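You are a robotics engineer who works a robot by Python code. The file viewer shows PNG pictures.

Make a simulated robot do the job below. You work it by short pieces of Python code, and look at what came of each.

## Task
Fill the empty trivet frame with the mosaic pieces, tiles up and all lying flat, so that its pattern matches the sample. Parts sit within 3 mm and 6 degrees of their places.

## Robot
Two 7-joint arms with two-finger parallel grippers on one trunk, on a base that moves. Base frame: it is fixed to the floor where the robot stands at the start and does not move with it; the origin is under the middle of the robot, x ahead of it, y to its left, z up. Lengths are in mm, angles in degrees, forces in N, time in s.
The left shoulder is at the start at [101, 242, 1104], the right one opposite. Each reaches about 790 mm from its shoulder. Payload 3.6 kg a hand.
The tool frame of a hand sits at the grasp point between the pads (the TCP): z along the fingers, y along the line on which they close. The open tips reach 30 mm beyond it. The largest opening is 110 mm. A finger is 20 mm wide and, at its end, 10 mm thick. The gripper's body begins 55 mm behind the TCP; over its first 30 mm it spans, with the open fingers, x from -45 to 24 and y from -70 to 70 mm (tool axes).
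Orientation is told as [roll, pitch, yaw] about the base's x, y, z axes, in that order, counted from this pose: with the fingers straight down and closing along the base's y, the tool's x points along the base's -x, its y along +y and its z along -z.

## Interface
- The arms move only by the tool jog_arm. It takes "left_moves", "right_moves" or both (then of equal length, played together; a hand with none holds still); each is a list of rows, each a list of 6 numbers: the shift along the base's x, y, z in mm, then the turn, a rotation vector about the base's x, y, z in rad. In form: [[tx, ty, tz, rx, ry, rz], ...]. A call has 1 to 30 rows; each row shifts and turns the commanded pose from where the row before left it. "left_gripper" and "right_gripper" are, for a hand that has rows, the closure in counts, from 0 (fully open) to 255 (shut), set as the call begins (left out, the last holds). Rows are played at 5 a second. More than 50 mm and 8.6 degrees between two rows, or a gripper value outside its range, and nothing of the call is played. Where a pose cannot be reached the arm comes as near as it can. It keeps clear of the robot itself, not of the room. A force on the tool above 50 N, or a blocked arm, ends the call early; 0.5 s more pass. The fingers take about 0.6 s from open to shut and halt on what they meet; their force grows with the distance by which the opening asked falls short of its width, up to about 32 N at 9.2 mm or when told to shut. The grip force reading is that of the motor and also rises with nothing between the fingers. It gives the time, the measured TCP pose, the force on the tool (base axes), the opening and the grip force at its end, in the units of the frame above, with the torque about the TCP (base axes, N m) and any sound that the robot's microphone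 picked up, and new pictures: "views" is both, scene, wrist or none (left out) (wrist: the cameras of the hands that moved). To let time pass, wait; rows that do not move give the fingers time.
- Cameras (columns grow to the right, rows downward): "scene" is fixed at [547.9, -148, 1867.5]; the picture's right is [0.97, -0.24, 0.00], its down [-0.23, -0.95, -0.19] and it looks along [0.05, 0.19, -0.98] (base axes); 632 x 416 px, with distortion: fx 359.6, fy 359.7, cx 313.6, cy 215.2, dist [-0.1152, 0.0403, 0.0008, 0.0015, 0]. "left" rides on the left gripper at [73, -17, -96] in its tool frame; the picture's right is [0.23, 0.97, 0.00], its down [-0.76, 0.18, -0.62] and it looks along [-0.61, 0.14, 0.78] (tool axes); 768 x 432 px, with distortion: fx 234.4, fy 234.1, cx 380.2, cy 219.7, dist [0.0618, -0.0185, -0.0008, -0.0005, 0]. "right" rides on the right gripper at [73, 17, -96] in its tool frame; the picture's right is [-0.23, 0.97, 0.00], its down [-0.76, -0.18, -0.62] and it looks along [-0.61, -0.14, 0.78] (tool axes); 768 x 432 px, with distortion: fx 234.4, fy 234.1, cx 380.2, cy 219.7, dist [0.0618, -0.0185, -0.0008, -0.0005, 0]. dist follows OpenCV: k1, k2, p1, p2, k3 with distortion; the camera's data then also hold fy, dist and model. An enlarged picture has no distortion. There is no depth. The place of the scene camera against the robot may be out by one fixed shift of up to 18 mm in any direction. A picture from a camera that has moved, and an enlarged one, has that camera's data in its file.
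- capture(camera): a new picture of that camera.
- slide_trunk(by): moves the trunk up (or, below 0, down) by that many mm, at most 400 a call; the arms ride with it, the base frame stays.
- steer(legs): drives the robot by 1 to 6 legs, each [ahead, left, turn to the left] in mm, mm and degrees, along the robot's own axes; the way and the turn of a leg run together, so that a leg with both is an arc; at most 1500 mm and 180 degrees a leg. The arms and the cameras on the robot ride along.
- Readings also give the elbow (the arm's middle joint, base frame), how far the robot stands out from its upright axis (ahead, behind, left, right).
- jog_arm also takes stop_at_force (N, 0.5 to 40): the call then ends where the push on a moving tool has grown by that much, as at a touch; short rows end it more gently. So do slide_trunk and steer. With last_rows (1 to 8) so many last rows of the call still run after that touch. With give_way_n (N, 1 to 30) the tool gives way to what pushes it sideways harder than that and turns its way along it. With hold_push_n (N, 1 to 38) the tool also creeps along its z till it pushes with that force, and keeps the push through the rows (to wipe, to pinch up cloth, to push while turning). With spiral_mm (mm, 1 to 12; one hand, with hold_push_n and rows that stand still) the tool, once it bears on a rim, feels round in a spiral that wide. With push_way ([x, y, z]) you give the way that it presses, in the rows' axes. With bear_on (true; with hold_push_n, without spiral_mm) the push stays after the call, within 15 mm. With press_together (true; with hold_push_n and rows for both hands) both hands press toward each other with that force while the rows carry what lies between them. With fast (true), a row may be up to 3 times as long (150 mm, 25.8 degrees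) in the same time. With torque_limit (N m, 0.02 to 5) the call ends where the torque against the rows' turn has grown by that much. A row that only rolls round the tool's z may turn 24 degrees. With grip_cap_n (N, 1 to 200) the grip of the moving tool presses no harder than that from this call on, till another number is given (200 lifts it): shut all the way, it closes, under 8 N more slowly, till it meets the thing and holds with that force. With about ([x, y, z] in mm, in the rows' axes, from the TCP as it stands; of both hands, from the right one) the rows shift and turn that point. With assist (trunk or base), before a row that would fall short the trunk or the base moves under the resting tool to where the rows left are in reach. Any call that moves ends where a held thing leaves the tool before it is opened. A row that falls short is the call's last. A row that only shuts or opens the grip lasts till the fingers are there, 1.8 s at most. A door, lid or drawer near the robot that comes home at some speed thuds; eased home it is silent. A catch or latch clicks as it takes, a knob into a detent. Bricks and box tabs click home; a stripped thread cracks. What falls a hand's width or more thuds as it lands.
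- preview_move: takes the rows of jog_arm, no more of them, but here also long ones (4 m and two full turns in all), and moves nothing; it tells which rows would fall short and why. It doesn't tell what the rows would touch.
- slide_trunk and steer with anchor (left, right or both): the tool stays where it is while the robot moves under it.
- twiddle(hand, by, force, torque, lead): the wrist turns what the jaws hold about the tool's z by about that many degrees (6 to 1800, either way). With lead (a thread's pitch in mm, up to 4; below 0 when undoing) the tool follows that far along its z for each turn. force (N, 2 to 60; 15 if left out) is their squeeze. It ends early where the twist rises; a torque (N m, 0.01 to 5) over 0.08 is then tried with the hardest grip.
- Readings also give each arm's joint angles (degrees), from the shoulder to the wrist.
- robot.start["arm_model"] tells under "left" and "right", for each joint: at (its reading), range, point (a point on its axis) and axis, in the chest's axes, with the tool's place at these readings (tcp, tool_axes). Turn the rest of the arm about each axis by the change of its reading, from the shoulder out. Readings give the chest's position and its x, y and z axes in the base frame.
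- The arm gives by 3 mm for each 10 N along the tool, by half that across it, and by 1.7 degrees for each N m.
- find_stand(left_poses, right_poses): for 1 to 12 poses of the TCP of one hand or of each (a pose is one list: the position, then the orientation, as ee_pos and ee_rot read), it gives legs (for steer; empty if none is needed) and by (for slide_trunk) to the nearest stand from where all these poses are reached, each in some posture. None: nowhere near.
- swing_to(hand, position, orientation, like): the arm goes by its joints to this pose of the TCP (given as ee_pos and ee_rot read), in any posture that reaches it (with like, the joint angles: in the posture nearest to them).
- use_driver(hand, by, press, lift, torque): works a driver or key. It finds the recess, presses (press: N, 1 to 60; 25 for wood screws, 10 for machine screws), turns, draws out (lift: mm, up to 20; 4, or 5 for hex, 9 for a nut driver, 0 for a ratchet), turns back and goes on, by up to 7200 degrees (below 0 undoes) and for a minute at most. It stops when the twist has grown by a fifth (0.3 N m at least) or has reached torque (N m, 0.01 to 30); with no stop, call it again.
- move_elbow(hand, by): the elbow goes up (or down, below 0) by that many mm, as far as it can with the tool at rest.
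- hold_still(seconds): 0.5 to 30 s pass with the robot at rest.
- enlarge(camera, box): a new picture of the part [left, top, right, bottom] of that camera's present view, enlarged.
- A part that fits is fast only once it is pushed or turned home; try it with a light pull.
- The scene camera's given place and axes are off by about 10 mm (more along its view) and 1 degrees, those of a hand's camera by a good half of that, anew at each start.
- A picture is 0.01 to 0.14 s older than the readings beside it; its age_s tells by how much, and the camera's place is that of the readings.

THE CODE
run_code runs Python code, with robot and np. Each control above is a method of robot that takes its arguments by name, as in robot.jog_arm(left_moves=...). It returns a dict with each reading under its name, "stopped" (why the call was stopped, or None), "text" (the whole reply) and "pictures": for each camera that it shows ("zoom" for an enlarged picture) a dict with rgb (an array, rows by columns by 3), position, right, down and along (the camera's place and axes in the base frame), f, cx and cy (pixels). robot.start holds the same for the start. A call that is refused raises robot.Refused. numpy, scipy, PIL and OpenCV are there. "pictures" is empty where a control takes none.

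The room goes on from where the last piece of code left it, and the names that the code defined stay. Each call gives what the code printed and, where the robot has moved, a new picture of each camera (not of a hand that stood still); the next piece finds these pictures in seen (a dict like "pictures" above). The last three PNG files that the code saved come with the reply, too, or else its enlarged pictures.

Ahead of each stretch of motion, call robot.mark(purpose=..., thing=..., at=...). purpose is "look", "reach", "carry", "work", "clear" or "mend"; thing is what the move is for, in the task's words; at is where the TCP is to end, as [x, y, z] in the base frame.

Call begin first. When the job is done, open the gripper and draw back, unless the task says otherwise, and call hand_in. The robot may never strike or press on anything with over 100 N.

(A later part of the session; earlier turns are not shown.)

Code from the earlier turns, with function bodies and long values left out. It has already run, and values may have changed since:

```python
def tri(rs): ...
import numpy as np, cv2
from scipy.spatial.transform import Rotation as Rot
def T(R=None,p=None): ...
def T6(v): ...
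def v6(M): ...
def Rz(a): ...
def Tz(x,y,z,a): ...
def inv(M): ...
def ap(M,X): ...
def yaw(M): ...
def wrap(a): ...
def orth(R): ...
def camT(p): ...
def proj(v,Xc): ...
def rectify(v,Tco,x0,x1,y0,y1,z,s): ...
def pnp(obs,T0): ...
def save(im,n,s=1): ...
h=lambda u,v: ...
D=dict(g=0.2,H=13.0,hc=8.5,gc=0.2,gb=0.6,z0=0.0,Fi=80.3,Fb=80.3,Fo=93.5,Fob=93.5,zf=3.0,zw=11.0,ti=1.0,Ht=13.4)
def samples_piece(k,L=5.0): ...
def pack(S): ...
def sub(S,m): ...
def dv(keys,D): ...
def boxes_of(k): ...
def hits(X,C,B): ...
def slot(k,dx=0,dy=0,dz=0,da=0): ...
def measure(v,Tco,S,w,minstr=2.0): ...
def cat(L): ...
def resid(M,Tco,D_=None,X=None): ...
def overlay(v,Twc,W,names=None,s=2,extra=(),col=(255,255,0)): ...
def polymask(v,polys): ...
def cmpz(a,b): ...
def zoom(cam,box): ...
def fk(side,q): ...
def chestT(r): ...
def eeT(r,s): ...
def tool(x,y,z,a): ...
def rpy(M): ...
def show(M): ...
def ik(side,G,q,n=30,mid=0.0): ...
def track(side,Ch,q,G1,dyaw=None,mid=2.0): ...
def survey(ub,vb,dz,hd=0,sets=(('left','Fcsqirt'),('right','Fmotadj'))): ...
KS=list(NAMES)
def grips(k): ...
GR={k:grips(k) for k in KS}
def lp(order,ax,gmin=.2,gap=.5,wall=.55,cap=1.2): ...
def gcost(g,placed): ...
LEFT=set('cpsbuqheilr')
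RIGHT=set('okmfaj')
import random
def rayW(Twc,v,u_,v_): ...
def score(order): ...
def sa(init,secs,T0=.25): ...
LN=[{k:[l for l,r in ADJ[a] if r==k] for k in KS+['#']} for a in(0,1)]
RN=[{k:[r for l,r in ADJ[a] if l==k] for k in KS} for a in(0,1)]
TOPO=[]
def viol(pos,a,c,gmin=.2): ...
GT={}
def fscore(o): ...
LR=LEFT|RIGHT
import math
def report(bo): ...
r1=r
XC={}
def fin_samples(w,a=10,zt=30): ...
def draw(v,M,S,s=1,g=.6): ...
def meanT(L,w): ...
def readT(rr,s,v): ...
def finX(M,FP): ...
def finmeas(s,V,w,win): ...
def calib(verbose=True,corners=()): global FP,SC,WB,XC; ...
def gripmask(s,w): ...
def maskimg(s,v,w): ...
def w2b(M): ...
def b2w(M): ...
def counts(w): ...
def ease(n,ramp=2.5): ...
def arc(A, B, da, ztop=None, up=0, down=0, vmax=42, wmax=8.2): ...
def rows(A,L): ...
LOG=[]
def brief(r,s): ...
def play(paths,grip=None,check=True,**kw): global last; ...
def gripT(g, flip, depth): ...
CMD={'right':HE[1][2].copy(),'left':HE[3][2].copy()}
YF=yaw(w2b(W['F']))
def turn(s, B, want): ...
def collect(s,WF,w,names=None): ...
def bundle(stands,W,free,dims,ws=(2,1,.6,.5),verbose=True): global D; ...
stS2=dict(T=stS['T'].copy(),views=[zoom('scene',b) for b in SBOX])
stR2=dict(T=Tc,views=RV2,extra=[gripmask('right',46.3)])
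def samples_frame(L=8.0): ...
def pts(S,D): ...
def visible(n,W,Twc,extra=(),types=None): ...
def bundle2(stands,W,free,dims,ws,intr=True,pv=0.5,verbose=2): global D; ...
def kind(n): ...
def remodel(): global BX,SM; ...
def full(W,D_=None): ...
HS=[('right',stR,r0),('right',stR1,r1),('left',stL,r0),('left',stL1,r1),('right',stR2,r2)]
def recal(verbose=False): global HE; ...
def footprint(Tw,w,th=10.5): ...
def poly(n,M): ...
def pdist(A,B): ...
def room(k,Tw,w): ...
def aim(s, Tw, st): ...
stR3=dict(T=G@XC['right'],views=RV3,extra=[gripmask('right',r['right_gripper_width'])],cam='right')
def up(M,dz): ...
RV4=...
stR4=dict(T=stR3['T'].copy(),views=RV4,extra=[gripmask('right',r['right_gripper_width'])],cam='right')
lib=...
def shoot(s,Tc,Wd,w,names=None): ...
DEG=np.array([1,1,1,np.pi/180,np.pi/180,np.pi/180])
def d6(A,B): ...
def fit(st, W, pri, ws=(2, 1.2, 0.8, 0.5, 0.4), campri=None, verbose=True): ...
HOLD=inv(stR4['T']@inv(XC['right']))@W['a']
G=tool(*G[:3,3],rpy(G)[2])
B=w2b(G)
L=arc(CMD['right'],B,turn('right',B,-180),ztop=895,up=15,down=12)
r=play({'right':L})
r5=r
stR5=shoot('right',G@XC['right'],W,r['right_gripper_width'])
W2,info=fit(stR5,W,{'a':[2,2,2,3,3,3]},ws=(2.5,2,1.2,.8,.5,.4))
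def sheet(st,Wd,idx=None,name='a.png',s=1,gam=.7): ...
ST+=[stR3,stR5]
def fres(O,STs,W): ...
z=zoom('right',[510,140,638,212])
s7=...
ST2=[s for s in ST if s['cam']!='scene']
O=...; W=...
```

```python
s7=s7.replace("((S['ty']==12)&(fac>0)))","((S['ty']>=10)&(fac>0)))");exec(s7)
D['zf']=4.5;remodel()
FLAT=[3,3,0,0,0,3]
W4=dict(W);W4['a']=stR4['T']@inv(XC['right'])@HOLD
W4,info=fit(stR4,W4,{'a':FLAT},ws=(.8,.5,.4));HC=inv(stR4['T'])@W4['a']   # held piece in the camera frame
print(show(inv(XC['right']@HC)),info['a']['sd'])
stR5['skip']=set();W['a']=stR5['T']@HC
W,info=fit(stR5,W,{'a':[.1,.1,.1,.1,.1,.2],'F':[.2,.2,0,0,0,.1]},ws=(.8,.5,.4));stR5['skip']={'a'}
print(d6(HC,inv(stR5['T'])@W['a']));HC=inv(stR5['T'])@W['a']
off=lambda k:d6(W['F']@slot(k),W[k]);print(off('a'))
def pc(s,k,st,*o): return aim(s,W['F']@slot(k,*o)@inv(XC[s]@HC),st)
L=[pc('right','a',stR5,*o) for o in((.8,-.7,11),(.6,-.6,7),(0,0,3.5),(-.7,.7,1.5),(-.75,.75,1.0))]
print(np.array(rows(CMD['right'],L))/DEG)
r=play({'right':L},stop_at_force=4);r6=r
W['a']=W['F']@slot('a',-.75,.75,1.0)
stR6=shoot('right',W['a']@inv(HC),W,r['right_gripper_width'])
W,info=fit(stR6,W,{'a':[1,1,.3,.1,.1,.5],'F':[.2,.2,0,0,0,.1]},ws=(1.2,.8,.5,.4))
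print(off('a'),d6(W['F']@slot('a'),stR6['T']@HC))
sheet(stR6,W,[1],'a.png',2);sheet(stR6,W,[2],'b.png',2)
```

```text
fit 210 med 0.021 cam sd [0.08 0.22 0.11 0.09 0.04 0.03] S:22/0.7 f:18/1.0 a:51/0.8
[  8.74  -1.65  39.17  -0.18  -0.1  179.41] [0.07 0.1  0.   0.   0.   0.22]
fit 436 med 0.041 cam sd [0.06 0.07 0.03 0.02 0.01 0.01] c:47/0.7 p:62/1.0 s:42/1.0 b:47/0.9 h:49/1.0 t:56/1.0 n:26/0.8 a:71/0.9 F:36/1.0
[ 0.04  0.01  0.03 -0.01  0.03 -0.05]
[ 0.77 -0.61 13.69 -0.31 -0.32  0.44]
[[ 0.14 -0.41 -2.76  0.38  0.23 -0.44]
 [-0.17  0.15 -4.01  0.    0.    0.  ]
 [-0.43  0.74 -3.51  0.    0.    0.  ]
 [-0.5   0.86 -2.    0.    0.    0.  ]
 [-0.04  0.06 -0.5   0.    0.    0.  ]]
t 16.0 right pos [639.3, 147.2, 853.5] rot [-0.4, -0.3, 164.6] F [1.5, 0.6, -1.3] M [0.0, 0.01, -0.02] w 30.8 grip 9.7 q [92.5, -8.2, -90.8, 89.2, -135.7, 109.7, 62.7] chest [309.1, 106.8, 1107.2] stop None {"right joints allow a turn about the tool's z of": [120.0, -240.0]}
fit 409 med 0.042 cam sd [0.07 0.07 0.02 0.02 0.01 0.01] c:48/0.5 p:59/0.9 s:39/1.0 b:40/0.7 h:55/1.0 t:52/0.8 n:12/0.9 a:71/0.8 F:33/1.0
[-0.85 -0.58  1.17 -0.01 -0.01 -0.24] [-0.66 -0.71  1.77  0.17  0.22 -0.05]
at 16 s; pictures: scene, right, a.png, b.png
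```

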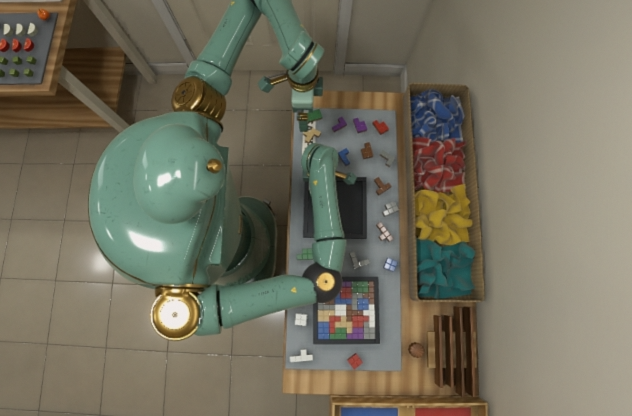

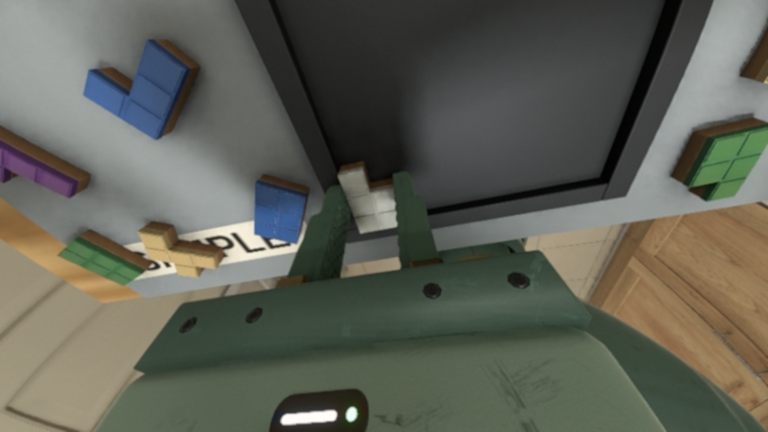

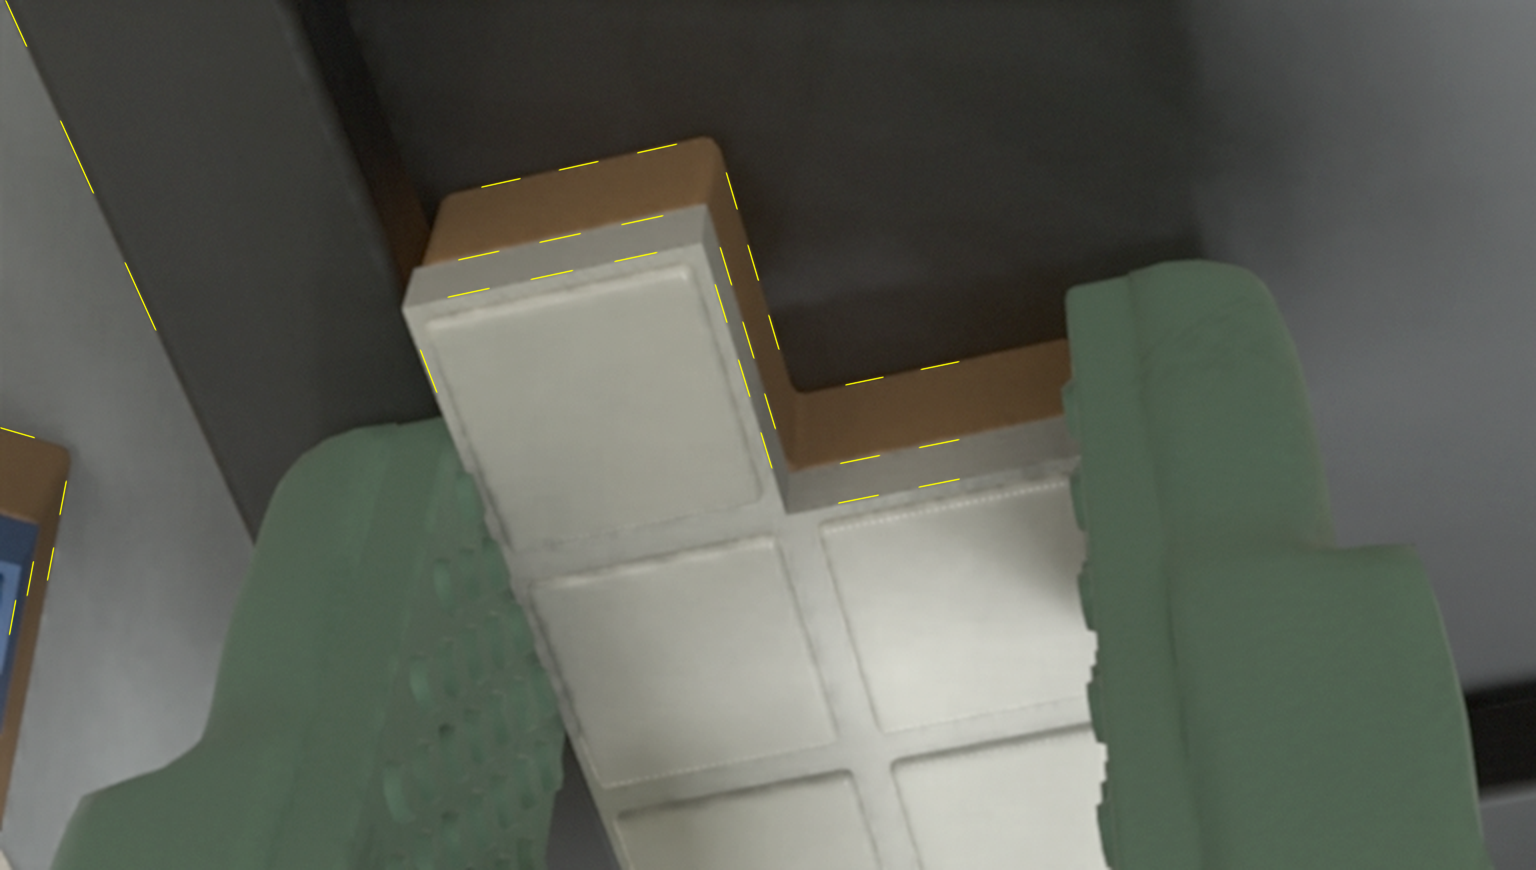

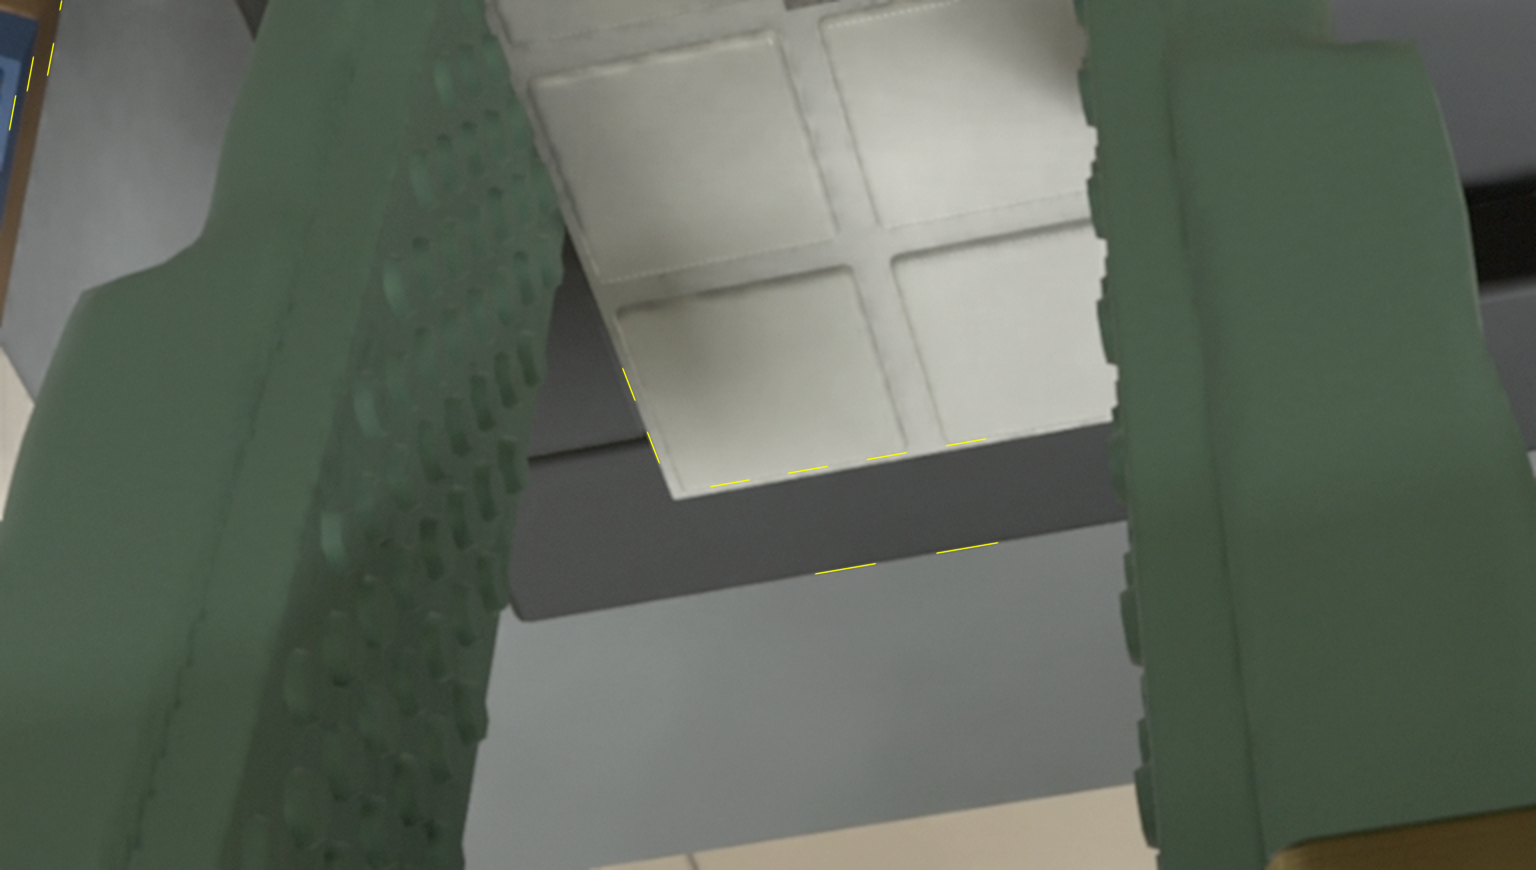

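```python
def dp(A,B): return np.r_[A[:3,3]-B[:3,3],np.degrees(Rot.from_matrix(A[:3,:3]@B[:3,:3].T).as_rotvec())]
qp=np.array(r1['right_joint angles'])
for (C,rr),st in zip(LOG,(stR2,stR3,stR4,stR5,stR6)):
    q=np.array(rr['right_joint angles']);print('t',rr['t'],'dq',q-qp,'age',st['views'][0]['age_s'],rr['chest position'],rr['robot x, y, heading']);qp=q
    for nm,M in zip(('ee ','cam','fk ','vis'),readT(rr,'right',st['views'][0])+[w2b(st['T'])@inv(XC['right'])]):print('  ',nm,dp(M,C['right']))
print(r['text'])
z=zoom('right',[304,108,432,180]);cmpz(z,stR6['views'][0]);print(z['position'],stR6['views'][0]['position'],seen['right']['position'])
```

```text
t 7.5 dq [-25.6  25.2 -14.6 -34.9 -16.2 -16.6  35.7] age 0.026 [308.9, 106.6, 1107.7] [227.4, 128.8, -14.5]
   ee  [-1.88  1.17 -0.62  0.22  0.05  0.23]
   cam [-0.75  0.18  0.03  0.06  0.05  0.14]
   fk  [-1.45  0.63  0.47  0.11  0.02  0.18]
   vis [-0.89  0.99 -0.1   0.06  0.07  0.28]
t 9.1 dq [-2.4  5.1  0.  13.  -3.  -3.9  8. ] age 0.02 [308.8, 106.6, 1107.7] [227.4, 128.8, -14.5]
   ee  [-1.76  1.38  1.01  0.04  0.08  0.04]
   cam [-0.59  0.13  0.13  0.02  0.03 -0.05]
   fk  [-1.33  0.92  0.79  0.03 -0.03 -0.05]
   vis [-0.89  1.06  0.24  0.03  0.09 -0.1 ]
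t 10.6 dq [ 0.  -0.1 -0.1 -0.1  0.1  0.1 -0.1] age 0.049 [308.9, 106.6, 1107.7] [227.4, 128.8, -14.5]
   ee  [-1.86  1.18  1.21  0.06  0.18  0.04]
   cam [-0.1   0.31  1.17  0.13  0.33 -0.05]
   fk  [-1.53  1.23  0.75  0.08  0.18 -0.02]
   vis [-1.26  1.05  0.42  0.09  0.23 -0.08]
t 14.7 dq [-12.3 -65.3  16.6   0.2 -20.3  20.2 150.3] age 0.034 [309.0, 106.9, 1107.2] [227.3, 128.8, -14.5]
   ee  [-1.26  0.92 -1.36 -0.15 -0.17  0.16]
   cam [-1.35  3.48 -1.21 -0.12 -0.06  0.19]
   fk  [-1.67  2.29 -0.2  -0.16 -0.13  0.12]
   vis [-1.16  2.07 -0.15 -0.17 -0.22  0.16]
t 16.0 dq [-1.7  0.3 -0.6  0.  -0.6 -1.4  0.8] age 0.03 [309.1, 106.8, 1107.2] [227.4, 128.8, -14.5]
   ee  [-1.47  1.23  0.02  0.09 -0.05  0.1 ]
   cam [-1.4  -0.19  0.8   0.06 -0.06  0.05]
   fk  [-2.24  1.34  0.33  0.07 -0.06  0.25]
   vis [-1.32  0.5   0.59  0.05 -0.04  0.1 ]
t: 16.0
left_ee_pos: [637.5, 299.6, 1053.3]
left_ee_rot: [0.0, 0.0, -14.5]
left_ft_force: [0.6, 0.7, 0.2]
left_moment: [-0.01, -0.01, 0.01]
left_gripper_width: 110.2
left_finger_force: 0.0
left_joint angles: [126.1, 68.4, -82.8, 134.4, 164.0, -130.6, 117.3]
left_elbow: [581.7, 572.8, 1165.0]
right_ee_pos: [639.3, 147.2, 853.5]
right_ee_rot: [-0.4, -0.3, 164.6]
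right_ft_force: [1.5, 0.6, -1.3]
right_moment: [0.0, 0.01, -0.02]
right_gripper_width: 30.8
right_finger_force: 9.7
right_joint angles: [92.5, -8.2, -90.8, 89.2, -135.7, 109.7, 62.7]
right_elbow: [572.8, -138.1, 1047.0]
right joints allow a turn about the tool's z of: [120.0, -240.0]
trunk travel left (down, up): [-221.0, 542.0]
robot x, y, heading: [227.4, 128.8, -14.5]
stands out: [493.0, 299.0, 585.0, 302.0]
chest position: [309.1, 106.8, 1107.2]
chest axes: [[0.9422, -0.2455, -0.2279], [0.2521, 0.9677, -0.0002], [0.2206, -0.0572, 0.9737]]
(424, 757) 1.0 [ 0.03  0.04  0.02  0.01 -0.    0.01 -0.01 -0.02]
[705.5 109.2 949.8] [705.5 109.2 949.8] [705.5 109.2 949.8]
at 16 s; pictures: 128_zoom.png
```

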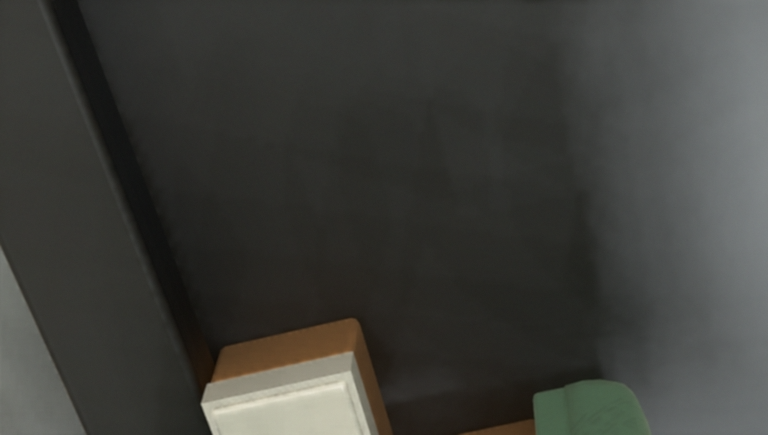

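```python
def relook(s,k,st0,cmd0,r,pri=None,ws=(1.5,1,.7,.5,.4)):
    global W
    Tc=b2w(T(CMD[s][:3,:3]@cmd0[:3,:3].T@w2b(st0['T']@inv(XC[s]))[:3,:3],w2b(st0['T']@inv(XC[s]))[:3,3]+CMD[s][:3,3]-cmd0[:3,3]))@XC[s]
    W[k]=Tc@HC;st=shoot(s,Tc,W,r[s+'_gripper_width']);st['skip']={k}
    W,info=fit(st,W,pri or {},ws=ws);W[k]=st['T']@HC;st['info']=info
    print(k,'at',off(k),'servo',dp(w2b(st['T'])@inv(XC[s]),CMD[s]));return st
c0=CMD['right'];L=[pc('right','a',stR6,*o) for o in((-.75,.7,1.2),(-.8,.8,.4))]
r=play({'right':L},stop_at_force=4);r7=r
stR7=relook('right','a',stR6,c0,r)
sheet(stR7,W,[1],'a.png',2)
```

```text
t 16.6 right pos [639.8, 146.6, 854.3] rot [-0.4, -0.4, 164.6] F [-0.3, -0.1, -0.9] M [0.0, 0.02, -0.01] w 30.8 grip 9.7 q [92.4, -8.4, -90.8, 88.7, -135.7, 109.6, 62.6] chest [309.2, 106.9, 1107.2] stop None {"right joints allow a turn about the tool's z of": [120.0, -240.0]}
fit 332 med 0.041 cam sd [0.05 0.07 0.02 0.02 0.01 0.01] c:48/0.5 p:59/1.0 s:37/1.0 b:41/0.6 h:52/1.0 t:50/0.8 n:12/0.8 F:33/1.0
a at [ 0.16  0.58  0.57  0.15  0.25 -0.06] servo [-0.31 -0.11  0.71  0.26  0.16  0.04]
at 17 s; pictures: scene, a.png
```

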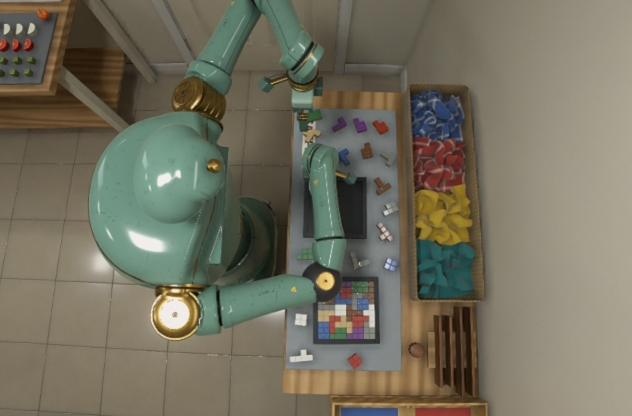

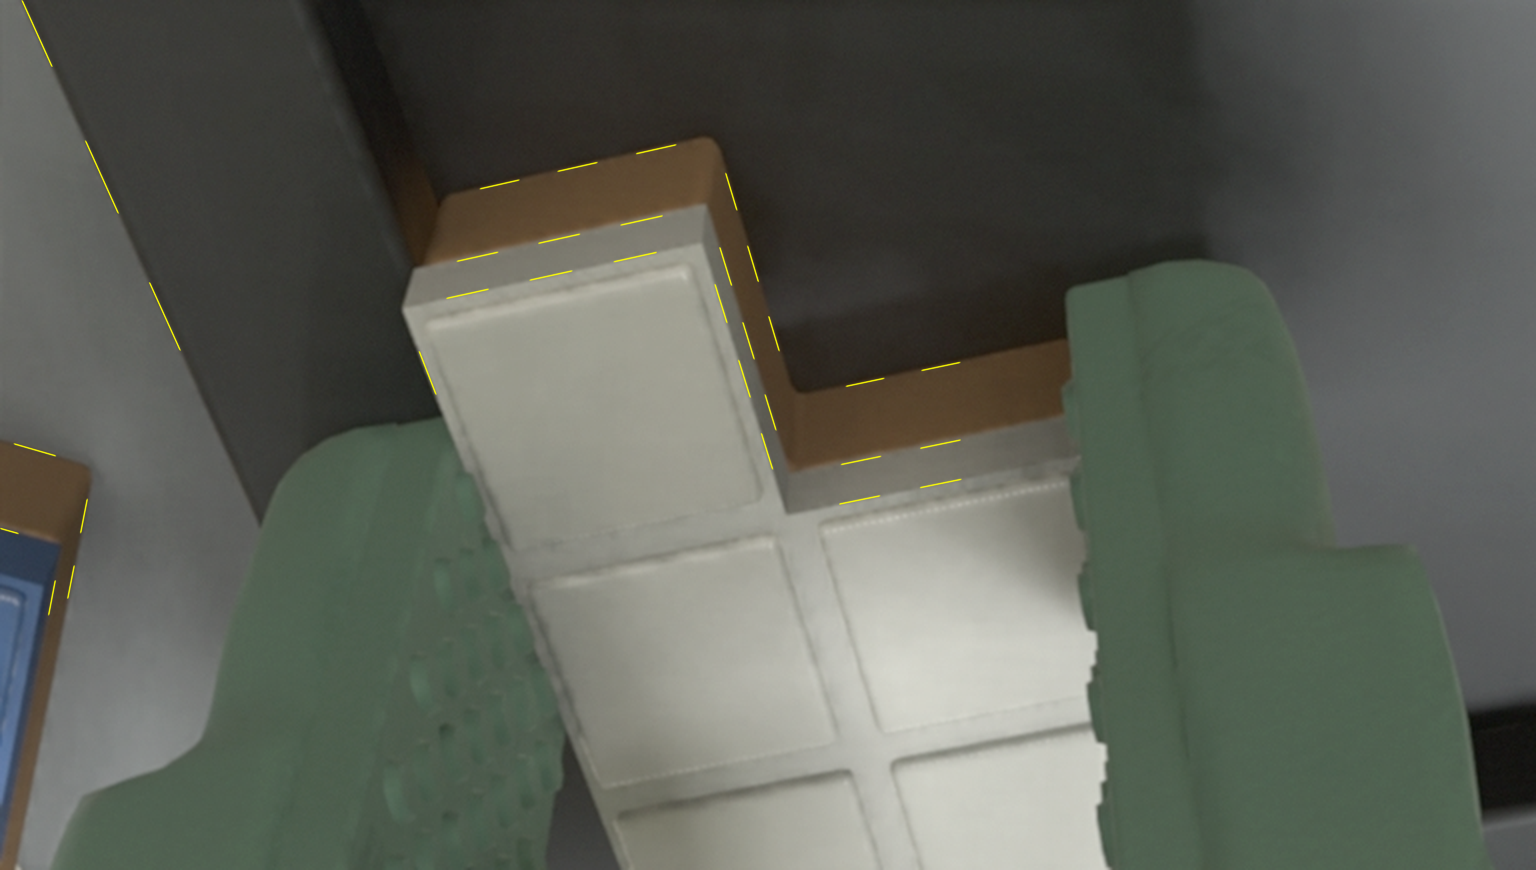

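```python
r=robot.hold_still(seconds=1.0);print(brief(r,'right'));r8=r
stR8=relook('right','a',stR7,CMD['right'],r)
def jac(s,rr):
    M,Ps,As=fk(s,rr[s+'_joint angles']);R=chestT(rr)[:3,:3]
    return np.r_[R@np.cross(As,M[:3,3]-Ps).T*np.pi/180,R@As.T]
J=jac('right',r);print(J);n=np.linalg.svd(J)[2][-1];print('null',n)
Jp=np.linalg.pinv(J)
sts=[stR5,stR6,stR7];cs=[c['right'] for c,_ in LOG[-3:]]
for i in(1,2):
    A,B=[w2b(s['T'])@inv(XC['right']) for s in sts[i-1:i+1]]
    print('cmd',Jp@dp(cs[i],cs[i-1]),'\nact',Jp@dp(B,A),'\nread',np.array(LOG[-3+i][1]['right_joint angles'])-LOG[-4+i][1]['right_joint angles'])
```

```text
t 17.6 right pos [639.7, 146.6, 854.4] rot [-0.4, -0.3, 164.5] F [-0.2, -0.1, -0.9] M [-0.01, -0.01, 0.0] w 30.8 grip 9.3 q [92.4, -8.4, -90.8, 88.7, -135.7, 109.6, 62.6] chest [309.1, 106.8, 1107.2] stop None {'left_mean force': [-0.02, -0.15, 0.02], 'right_mean force': [-0.12, 0.15, -0.1]}
fit 333 med 0.04 cam sd [0.05 0.07 0.02 0.02 0.01 0.01] c:48/0.5 p:60/0.9 s:37/1.0 b:41/0.6 h:52/1.0 t:50/0.8 n:12/0.8 F:33/1.0
a at [ 0.07  0.51  0.63  0.17  0.24 -0.06] servo [-0.42 -0.18  0.77  0.28  0.15  0.04]
[[ 4.22  4.6   1.35 -4.75 -3.29 -1.95  0.  ]
 [-1.1  -7.19  3.06  1.73  0.43 -2.11 -0.  ]
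 [ 5.07 -1.19  5.45  0.94  0.01 -0.01 -0.  ]
 [-0.25 -0.18  0.98  0.18  0.13 -0.64 -0.  ]
 [-0.97  0.05 -0.1  -0.03  0.99  0.59  0.01]
 [ 0.   -0.98 -0.18  0.98  0.01 -0.49 -1.  ]]
null [ 0.35 -0.   -0.33  0.    0.62 -0.52  0.33]
cmd [-1.72 -0.01 -0.67 -0.46 -0.8  -1.23  0.72] 
act [-1.76  0.4  -0.46 -0.12 -0.65 -1.24  0.68] 
read [-1.7  0.3 -0.6  0.  -0.6 -1.4  0.8]
cmd [-0.02 -0.42 -0.25 -0.38 -0.19 -0.05  0.05] 
act [-0.11 -0.25 -0.08 -0.55 -0.   -0.14 -0.19] 
read [-0.1 -0.2  0.  -0.5  0.  -0.1 -0.1]
at 18 s; pictures: scene, 154_zoom.png, 155_zoom.png, 156_zoom.png
```

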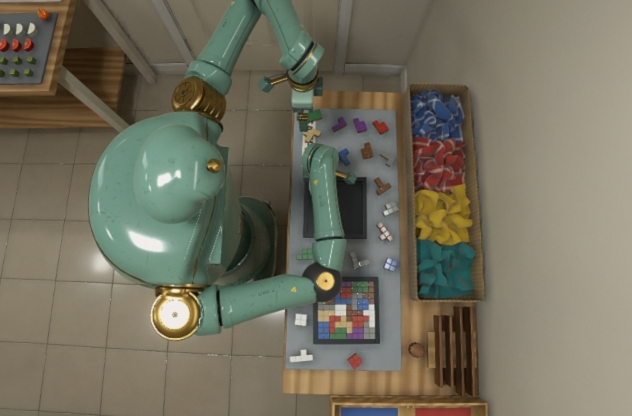

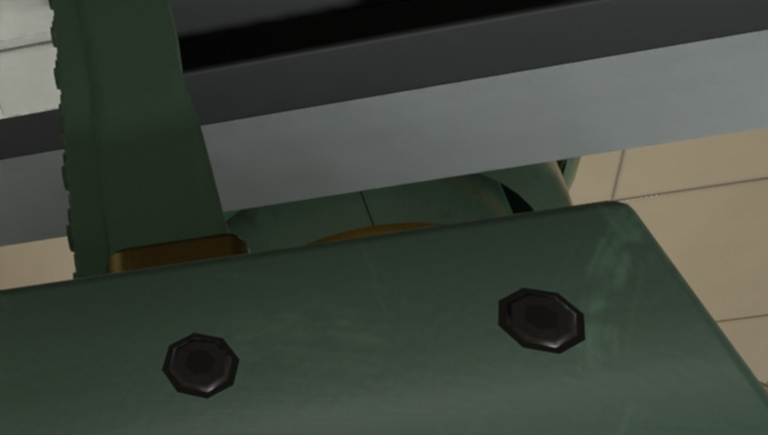

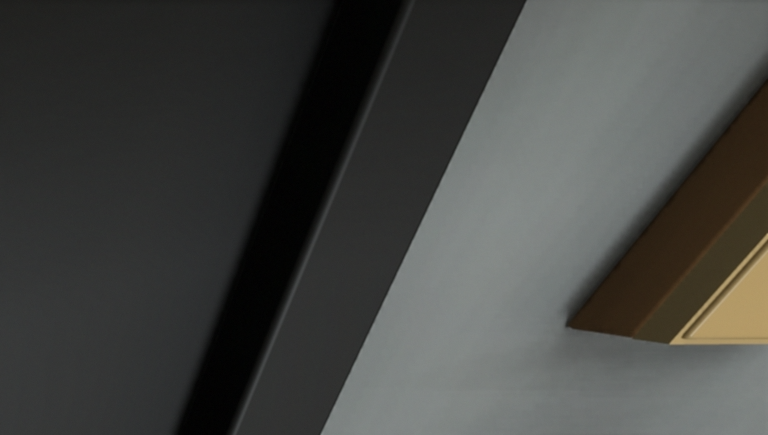

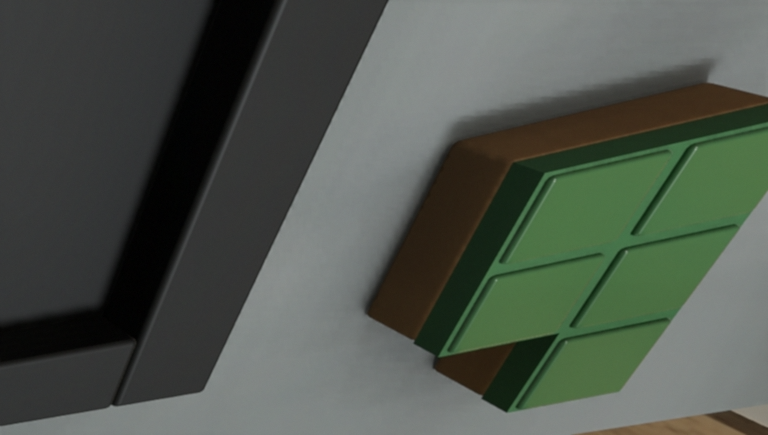

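```python
DATA=[('right',LOG[i][0]['right'],st,LOG[i][1]) for i,st in enumerate((stR2,stR3,stR4,stR5,stR6,stR7))]
src5=open('lib5.py').read();exec(src5[src5.index('def play'):src5.index('def gripT')].replace("LOG.append((dict(CMD),r))","LOG.append((dict(CMD),r));PATHS[len(LOG)-1]=paths"))
PATHS={5:{'right':L}}
c0=CMD['right'];L=[pc('right','a',stR8,*o) for o in((-.6,.85,.4),(-1.4,1.25,.1))];L=[T(c0[:3,:3],c0[:3,3]+Rz(YF)@(np.array(o)-off('a')[:3])) for o in((-.6,.85,.4),(-1.4,1.25,.1))];L+=[L[-1]]*2
r=play({'right':L},stop_at_force=6);r9=r
stR9=relook('right','a',stR8,c0,r);DATA.append(('right',CMD['right'],stR9,r))
stR9['skip']=set();W2,info=fit(stR9,W,{'a':[.3,.3,.1,.1,.2,.3],'F':[1,1,0,0,0,.3]},ws=(.6,.4));print(d6(W['a'],W2['a']),d6(W['F'],W2['F']))
A,B=[w2b(s['T'])@inv(XC['right']) for s in(stR8,stR9)];print('cmd',Jp@dp(CMD['right'],c0),'\nact',Jp@dp(B,A))
sheet(stR9,W,[1],'a.png',2)
```

```text
t 18.9 right pos [639.1, 148.5, 852.8] rot [0.2, 0.1, 164.6] F [2.4, -3.8, 2.6] M [-0.08, -0.04, 0.03] w 30.8 grip 9.5 q [92.8, -8.9, -91.2, 88.6, -135.9, 109.9, 62.9] chest [309.1, 106.5, 1107.2] stop None {'left_mean force': [-0.01, -0.31, 0.04], 'right_mean force': [1.27, -3.24, 2.14], "right joints allow a turn about the tool's z of": [120.0, -240.0]}
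fit 337 med 0.037 cam sd [0.05 0.07 0.02 0.02 0.01 0.01] c:47/0.5 p:61/1.0 s:37/1.0 b:40/0.7 h:55/1.0 t:51/0.8 n:12/1.0 F:34/1.0
a at [-0.65  0.7   0.51 -0.36 -0.21 -0.05] servo [-0.05 -0.46  1.27 -0.35 -0.16  0.05]
fit 408 med 0.042 cam sd [0.07 0.07 0.02 0.02 0.01 0.01] c:47/0.5 p:61/1.0 s:37/1.0 b:40/0.7 h:55/1.0 t:51/0.8 n:12/0.8 a:71/0.9 F:34/1.0
[ 0.02 -0.02  0.04 -0.01  0.03 -0.02] [-0.  0.  0. -0. -0. -0.]
cmd [-0.1  -0.15 -0.05  0.08 -0.09  0.    0.23] 
act [ 0.31 -0.45 -0.38 -0.07 -0.24  0.34  0.27]
at 19 s; pictures: scene, a.png
```

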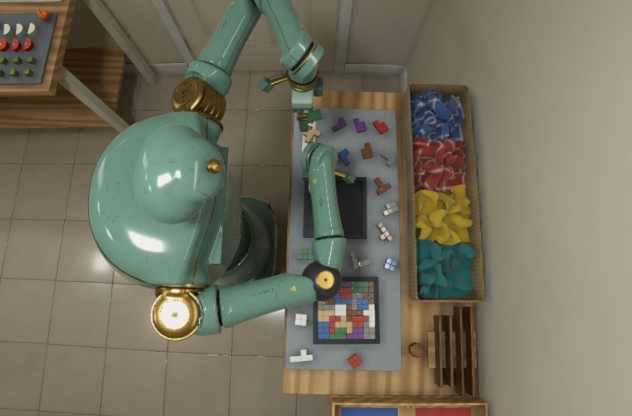

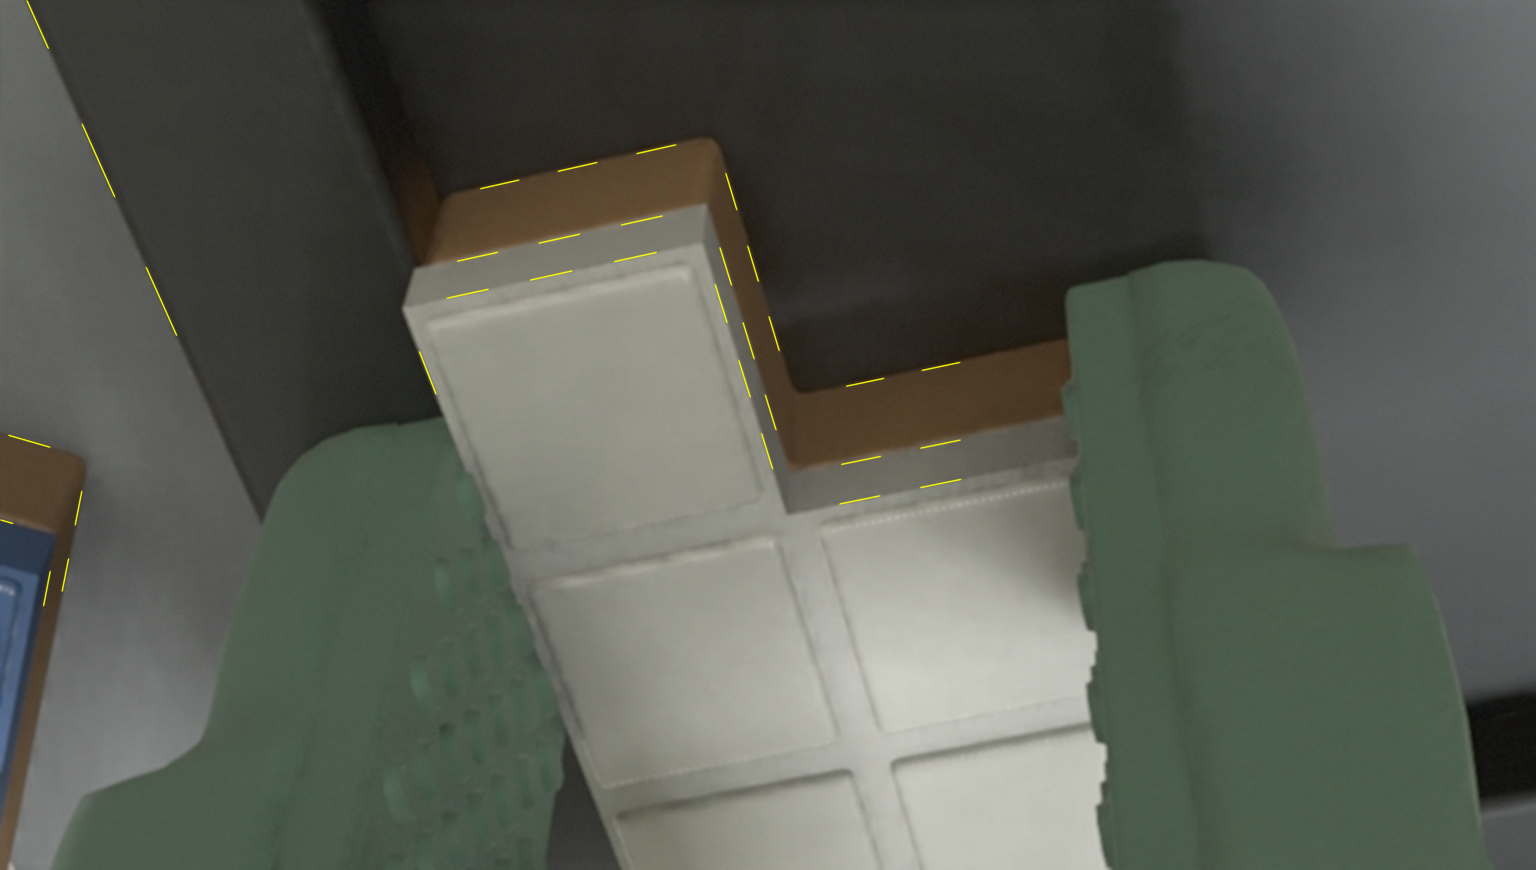

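```python
D['zf']=5.0;remodel();stR9['skip']={'a'}
def predict(s,st0,cmd0):
    A=w2b(st0['T']@inv(XC[s]));return b2w(T(CMD[s][:3,:3]@cmd0[:3,:3].T@A[:3,:3],A[:3,3]+CMD[s][:3,3]-cmd0[:3,3]))@XC[s]
def servo(s,st): return dp(w2b(st['T']@inv(XC[s])),CMD[s])
def flat(M,z): return Tz(*ap(M,[0,0,4])[:2],z,yaw(M))
c0=CMD['right'];c1=T(c0[:3,:3],c0[:3,3]+Rz(YF)@[.6,-.5,.3]);lvl=tool(*c1[:3,3],rpy(c1)[2])
robot.mark(purpose='clear',thing='white P mosaic piece',at=up(c1,22)[:3,3].round(1).tolist())
r=play({'right':[c1,c1,up(c1,4),up(lvl,14),up(lvl,22),up(lvl,22),up(lvl,22)]},{'right':counts(39)});r10=r
W['a']=flat(W['a'],805)
stR10=shoot('right',predict('right',stR9,c0),W,r['right_gripper_width'])
W,info=fit(stR10,W,{'a':[1,1,0,0,0,1]});print(off('a'),info['a']['sd'],servo('right',stR10));DATA.append(('right',CMD['right'],stR10,r))
W2,info=fit(stR10,W,{'a':[1,1,1,0,0,1]},ws=(.6,.4));print(d6(W['F']@slot('a'),W2['a']),info['a']['sd'])
sheet(stR10,W,[1],'a.png',2)
```

```text
t 21.1 right pos [638.6, 148.1, 874.2] rot [0.1, 0.1, 164.7] F [-0.4, 0.2, -0.4] M [-0.01, -0.06, 0.01] w 39.2 grip 0.1 q [95.3, -8.9, -89.7, 89.3, -134.3, 111.6, 62.4] chest [309.2, 106.8, 1107.2] stop None {'left_mean force': [-0.33, 0.23, 0.5], 'right_mean force': [0.23, 0.07, 0.3], "right joints allow a turn about the tool's z of": [120.0, -240.0]}
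fit 507 med 0.038 cam sd [0.05 0.07 0.03 0.02 0.01 0.01] c:47/0.9 p:61/0.9 s:41/1.0 b:55/0.9 u:8/0.1 h:54/1.0 t:55/0.9 n:27/0.8 a:114/0.9 F:45/1.0
[-0.48  0.73  0.    0.    0.   -0.08] [0.03 0.04 0.   0.   0.   0.09] [-0.57  0.59 -0.07 -0.15 -0.12  0.08]
fit 507 med 0.038 cam sd [0.05 0.07 0.03 0.02 0.01 0.01] c:47/0.8 p:61/0.9 s:41/1.0 b:55/0.9 u:8/0.1 h:54/1.0 t:55/1.0 n:27/0.8 a:114/0.9 F:45/1.0
[-0.31  0.67  0.29  0.    0.   -0.04] [0.1  0.06 0.18 0.   0.   0.1 ]
at 21 s; pictures: scene, right, a.png
```

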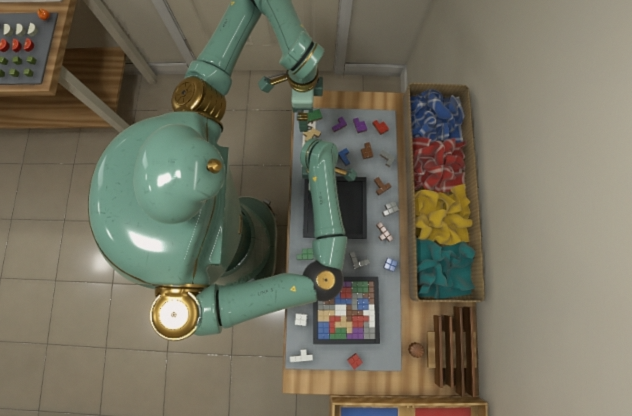

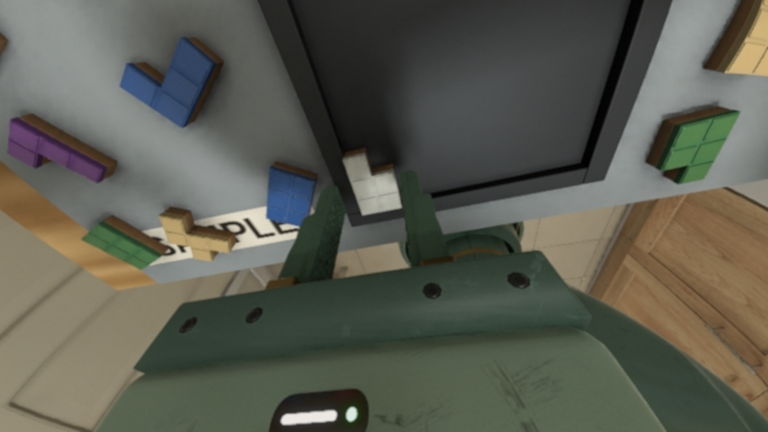

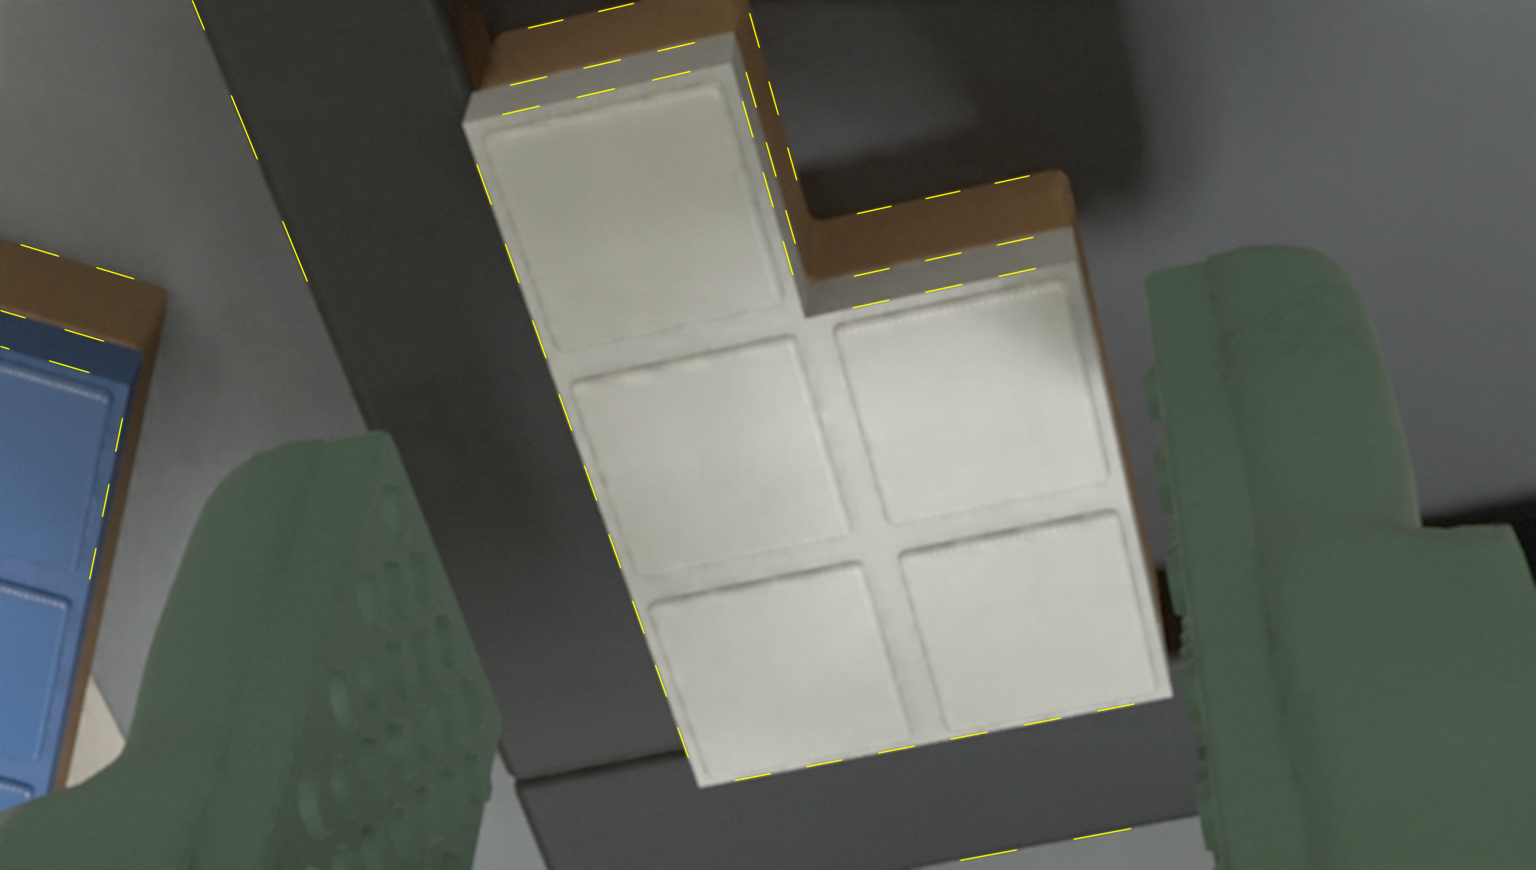

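```python
def viol(pos,a,c,gmin=.08,wl=.22):
    x={'#':-wl}
    for B in TOPO[a]:
        m=-9
        for k in LN[a][B]:
            m=max(m,x[k]+gmin-.5)
            if pos[k]>pos[B]:
                for A in LN[a][k]:
                    if pos[A]<pos[k]:m=max(m,x[A]+2*c-1)
        if B=='#':return m-wl
        x[B]=m
def sand(o):
    pos={k:i for i,k in enumerate(o)};pos['#']=-1
    return {k:''.join('xy'[a] for a in(0,1) if any(pos[x]<pos[k] for x in LN[a][k]) and any(pos[x]<pos[k] for x in RN[a][k])) for k in o}
def fscore(o,wv=4):
    pos={k:i for i,k in enumerate(o)};pos['#']=-1
    s=wv*viol(pos,0,1.4)+wv*viol(pos,1,1.4)
    for k in o:
        p=pos[k];c=GT[k][1]
        for v,u in GT[k][0]:
            if all(pos[x]>p for x in u):c=min(c,v);break
        s+=.6*c;n=sum(any(pos[x]<p for x in LN[a][k]) and any(pos[x]<p for x in RN[a][k]) for a in(0,1));s+=(0,1.2,1.9)[n]
    hs=[k in LEFT for k in o if k in LR];return s+.2*sum(x!=y for x,y in zip(hs,hs[1:]))
def anneal(done,reps,N=30000,**kw):
  res=[]
  for rep in range(reps):
    o=[k for k in KS if k not in done];random.shuffle(o);s=fscore(done+o,**kw);bs,bo=s,o
    for it in range(N):
        Tm=1.5*(0.04/1.5)**(it/N);o2=list(o);i=random.randrange(len(o));l=random.choice((1,1,1,2,3));b=o2[i:i+l];del o2[i:i+l];j=random.randrange(len(o2)+1);o2[j:j]=b;s2=fscore(done+o2,**kw)
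        if s2<s or random.random()<math.exp((s-s2)/Tm):
            o,s=o2,s2
            if s<bs:bs,bo=s,o
    res.append((bs,''.join(done+bo)))
  return sorted(res)
def report(bo):
    a=lp(bo,0,.08,.5,.72,1.6);b=lp(bo,1,.08,.5,.72,1.6);ii=[KS.index(k) for k in bo]
    print(round(fscore(bo),2),''.join(bo),''.join('L' if k in LEFT else 'R' if k in RIGHT else '.' for k in bo))
    print('  tight',' '.join(k+':'+'/'.join(f"{c}{(a,b)[c=='y'][2][KS.index(k)]:.2f}" for c in v) for k,v in sand(bo).items() if v),' drops',''.join(k for i,k in enumerate(bo) if min(gcost(g,bo[:i]) for g in GR[k])>=1))
for wv in(4,.7):
    for s,o in anneal(['a'],6,wv=wv)[:4]:report(o)
```

```text
33.55 abfhrecigsuqdnmkjoltp RLRLLLLL.LLL..RRRRL.L
  tight e:x0.82 g:x0.82 d:x0.82 n:y1.35 m:x0.82/y1.14 j:x1.03/y1.35 l:x0.82/y1.56 t:x0.82/y1.26 p:x0.82/y1.47  drops ekjolp
33.55 abrfhuqciegnskdotmjlp RLLRLLLLLL..LR.R.RRLL
  tight e:x0.82 g:x0.82 s:y1.26 d:x0.82 t:x0.82/y1.26 m:x0.82/y1.14 j:x1.03/y1.35 l:x0.82/y1.56 p:x0.82/y1.47  drops ekojlp
33.55 abrfscheuigqdnmkjotlp RLLRLLLLLL.L..RRRR.LL
  tight e:x0.82 g:x0.82 d:x0.82 n:y1.35 m:x0.82/y1.14 j:x1.03/y1.35 t:x0.82/y1.26 l:x0.82/y1.56 p:x0.82/y1.47  drops ekjolp
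33.55 arbfuqhecigsdmjnkotpl RLLRLLLLLL.L.RR.RR.LL
  tight e:x0.82 g:x0.82 d:x0.82 m:x0.82/y1.14 j:x1.03/y1.35 n:y1.35 t:x0.82/y1.26 p:x0.82/y1.47 l:x0.82/y1.56  drops ejkopl
33.55 arbusfchqidegnkmjoltp RLLLLRLLLL.L..RRRRL.L
  tight d:x0.82 e:x0.82 g:x0.82 n:y1.35 m:x0.82/y1.14 j:x1.03/y1.35 l:x0.82/y1.56 t:x0.82/y1.26 p:x0.82/y1.47  drops ekjolp
33.55 arubfsqchidegnmjkoltp RLLLRLLLLL.L..RRRRL.L
  tight d:x0.82 e:x0.82 g:x0.82 n:y1.35 m:x0.82/y1.14 j:x1.03/y1.35 l:x0.82/y1.56 t:x0.82/y1.26 p:x0.82/y1.47  drops ejkolp
33.55 asrubfhciqdegmnkjoltp RLLLLRLLLL.L.R.RRRL.L
  tight d:x0.82 e:x0.82 g:x0.82 m:x0.82/y1.14 n:y1.35 j:x1.03/y1.35 l:x0.82/y1.56 t:x0.82/y1.26 p:x0.82/y1.47  drops ekjolp
33.55 arbfcshieduqgnmkjoltp RLLRLLLLL.LL..RRRRL.L
  tight e:x0.82 d:x0.82 g:x0.82 n:y1.35 m:x0.82/y1.14 j:x1.03/y1.35 l:x0.82/y1.56 t:x0.82/y1.26 p:x0.82/y1.47  drops ekjolp
at 21 s; pictures: none, as the robot has not moved
```

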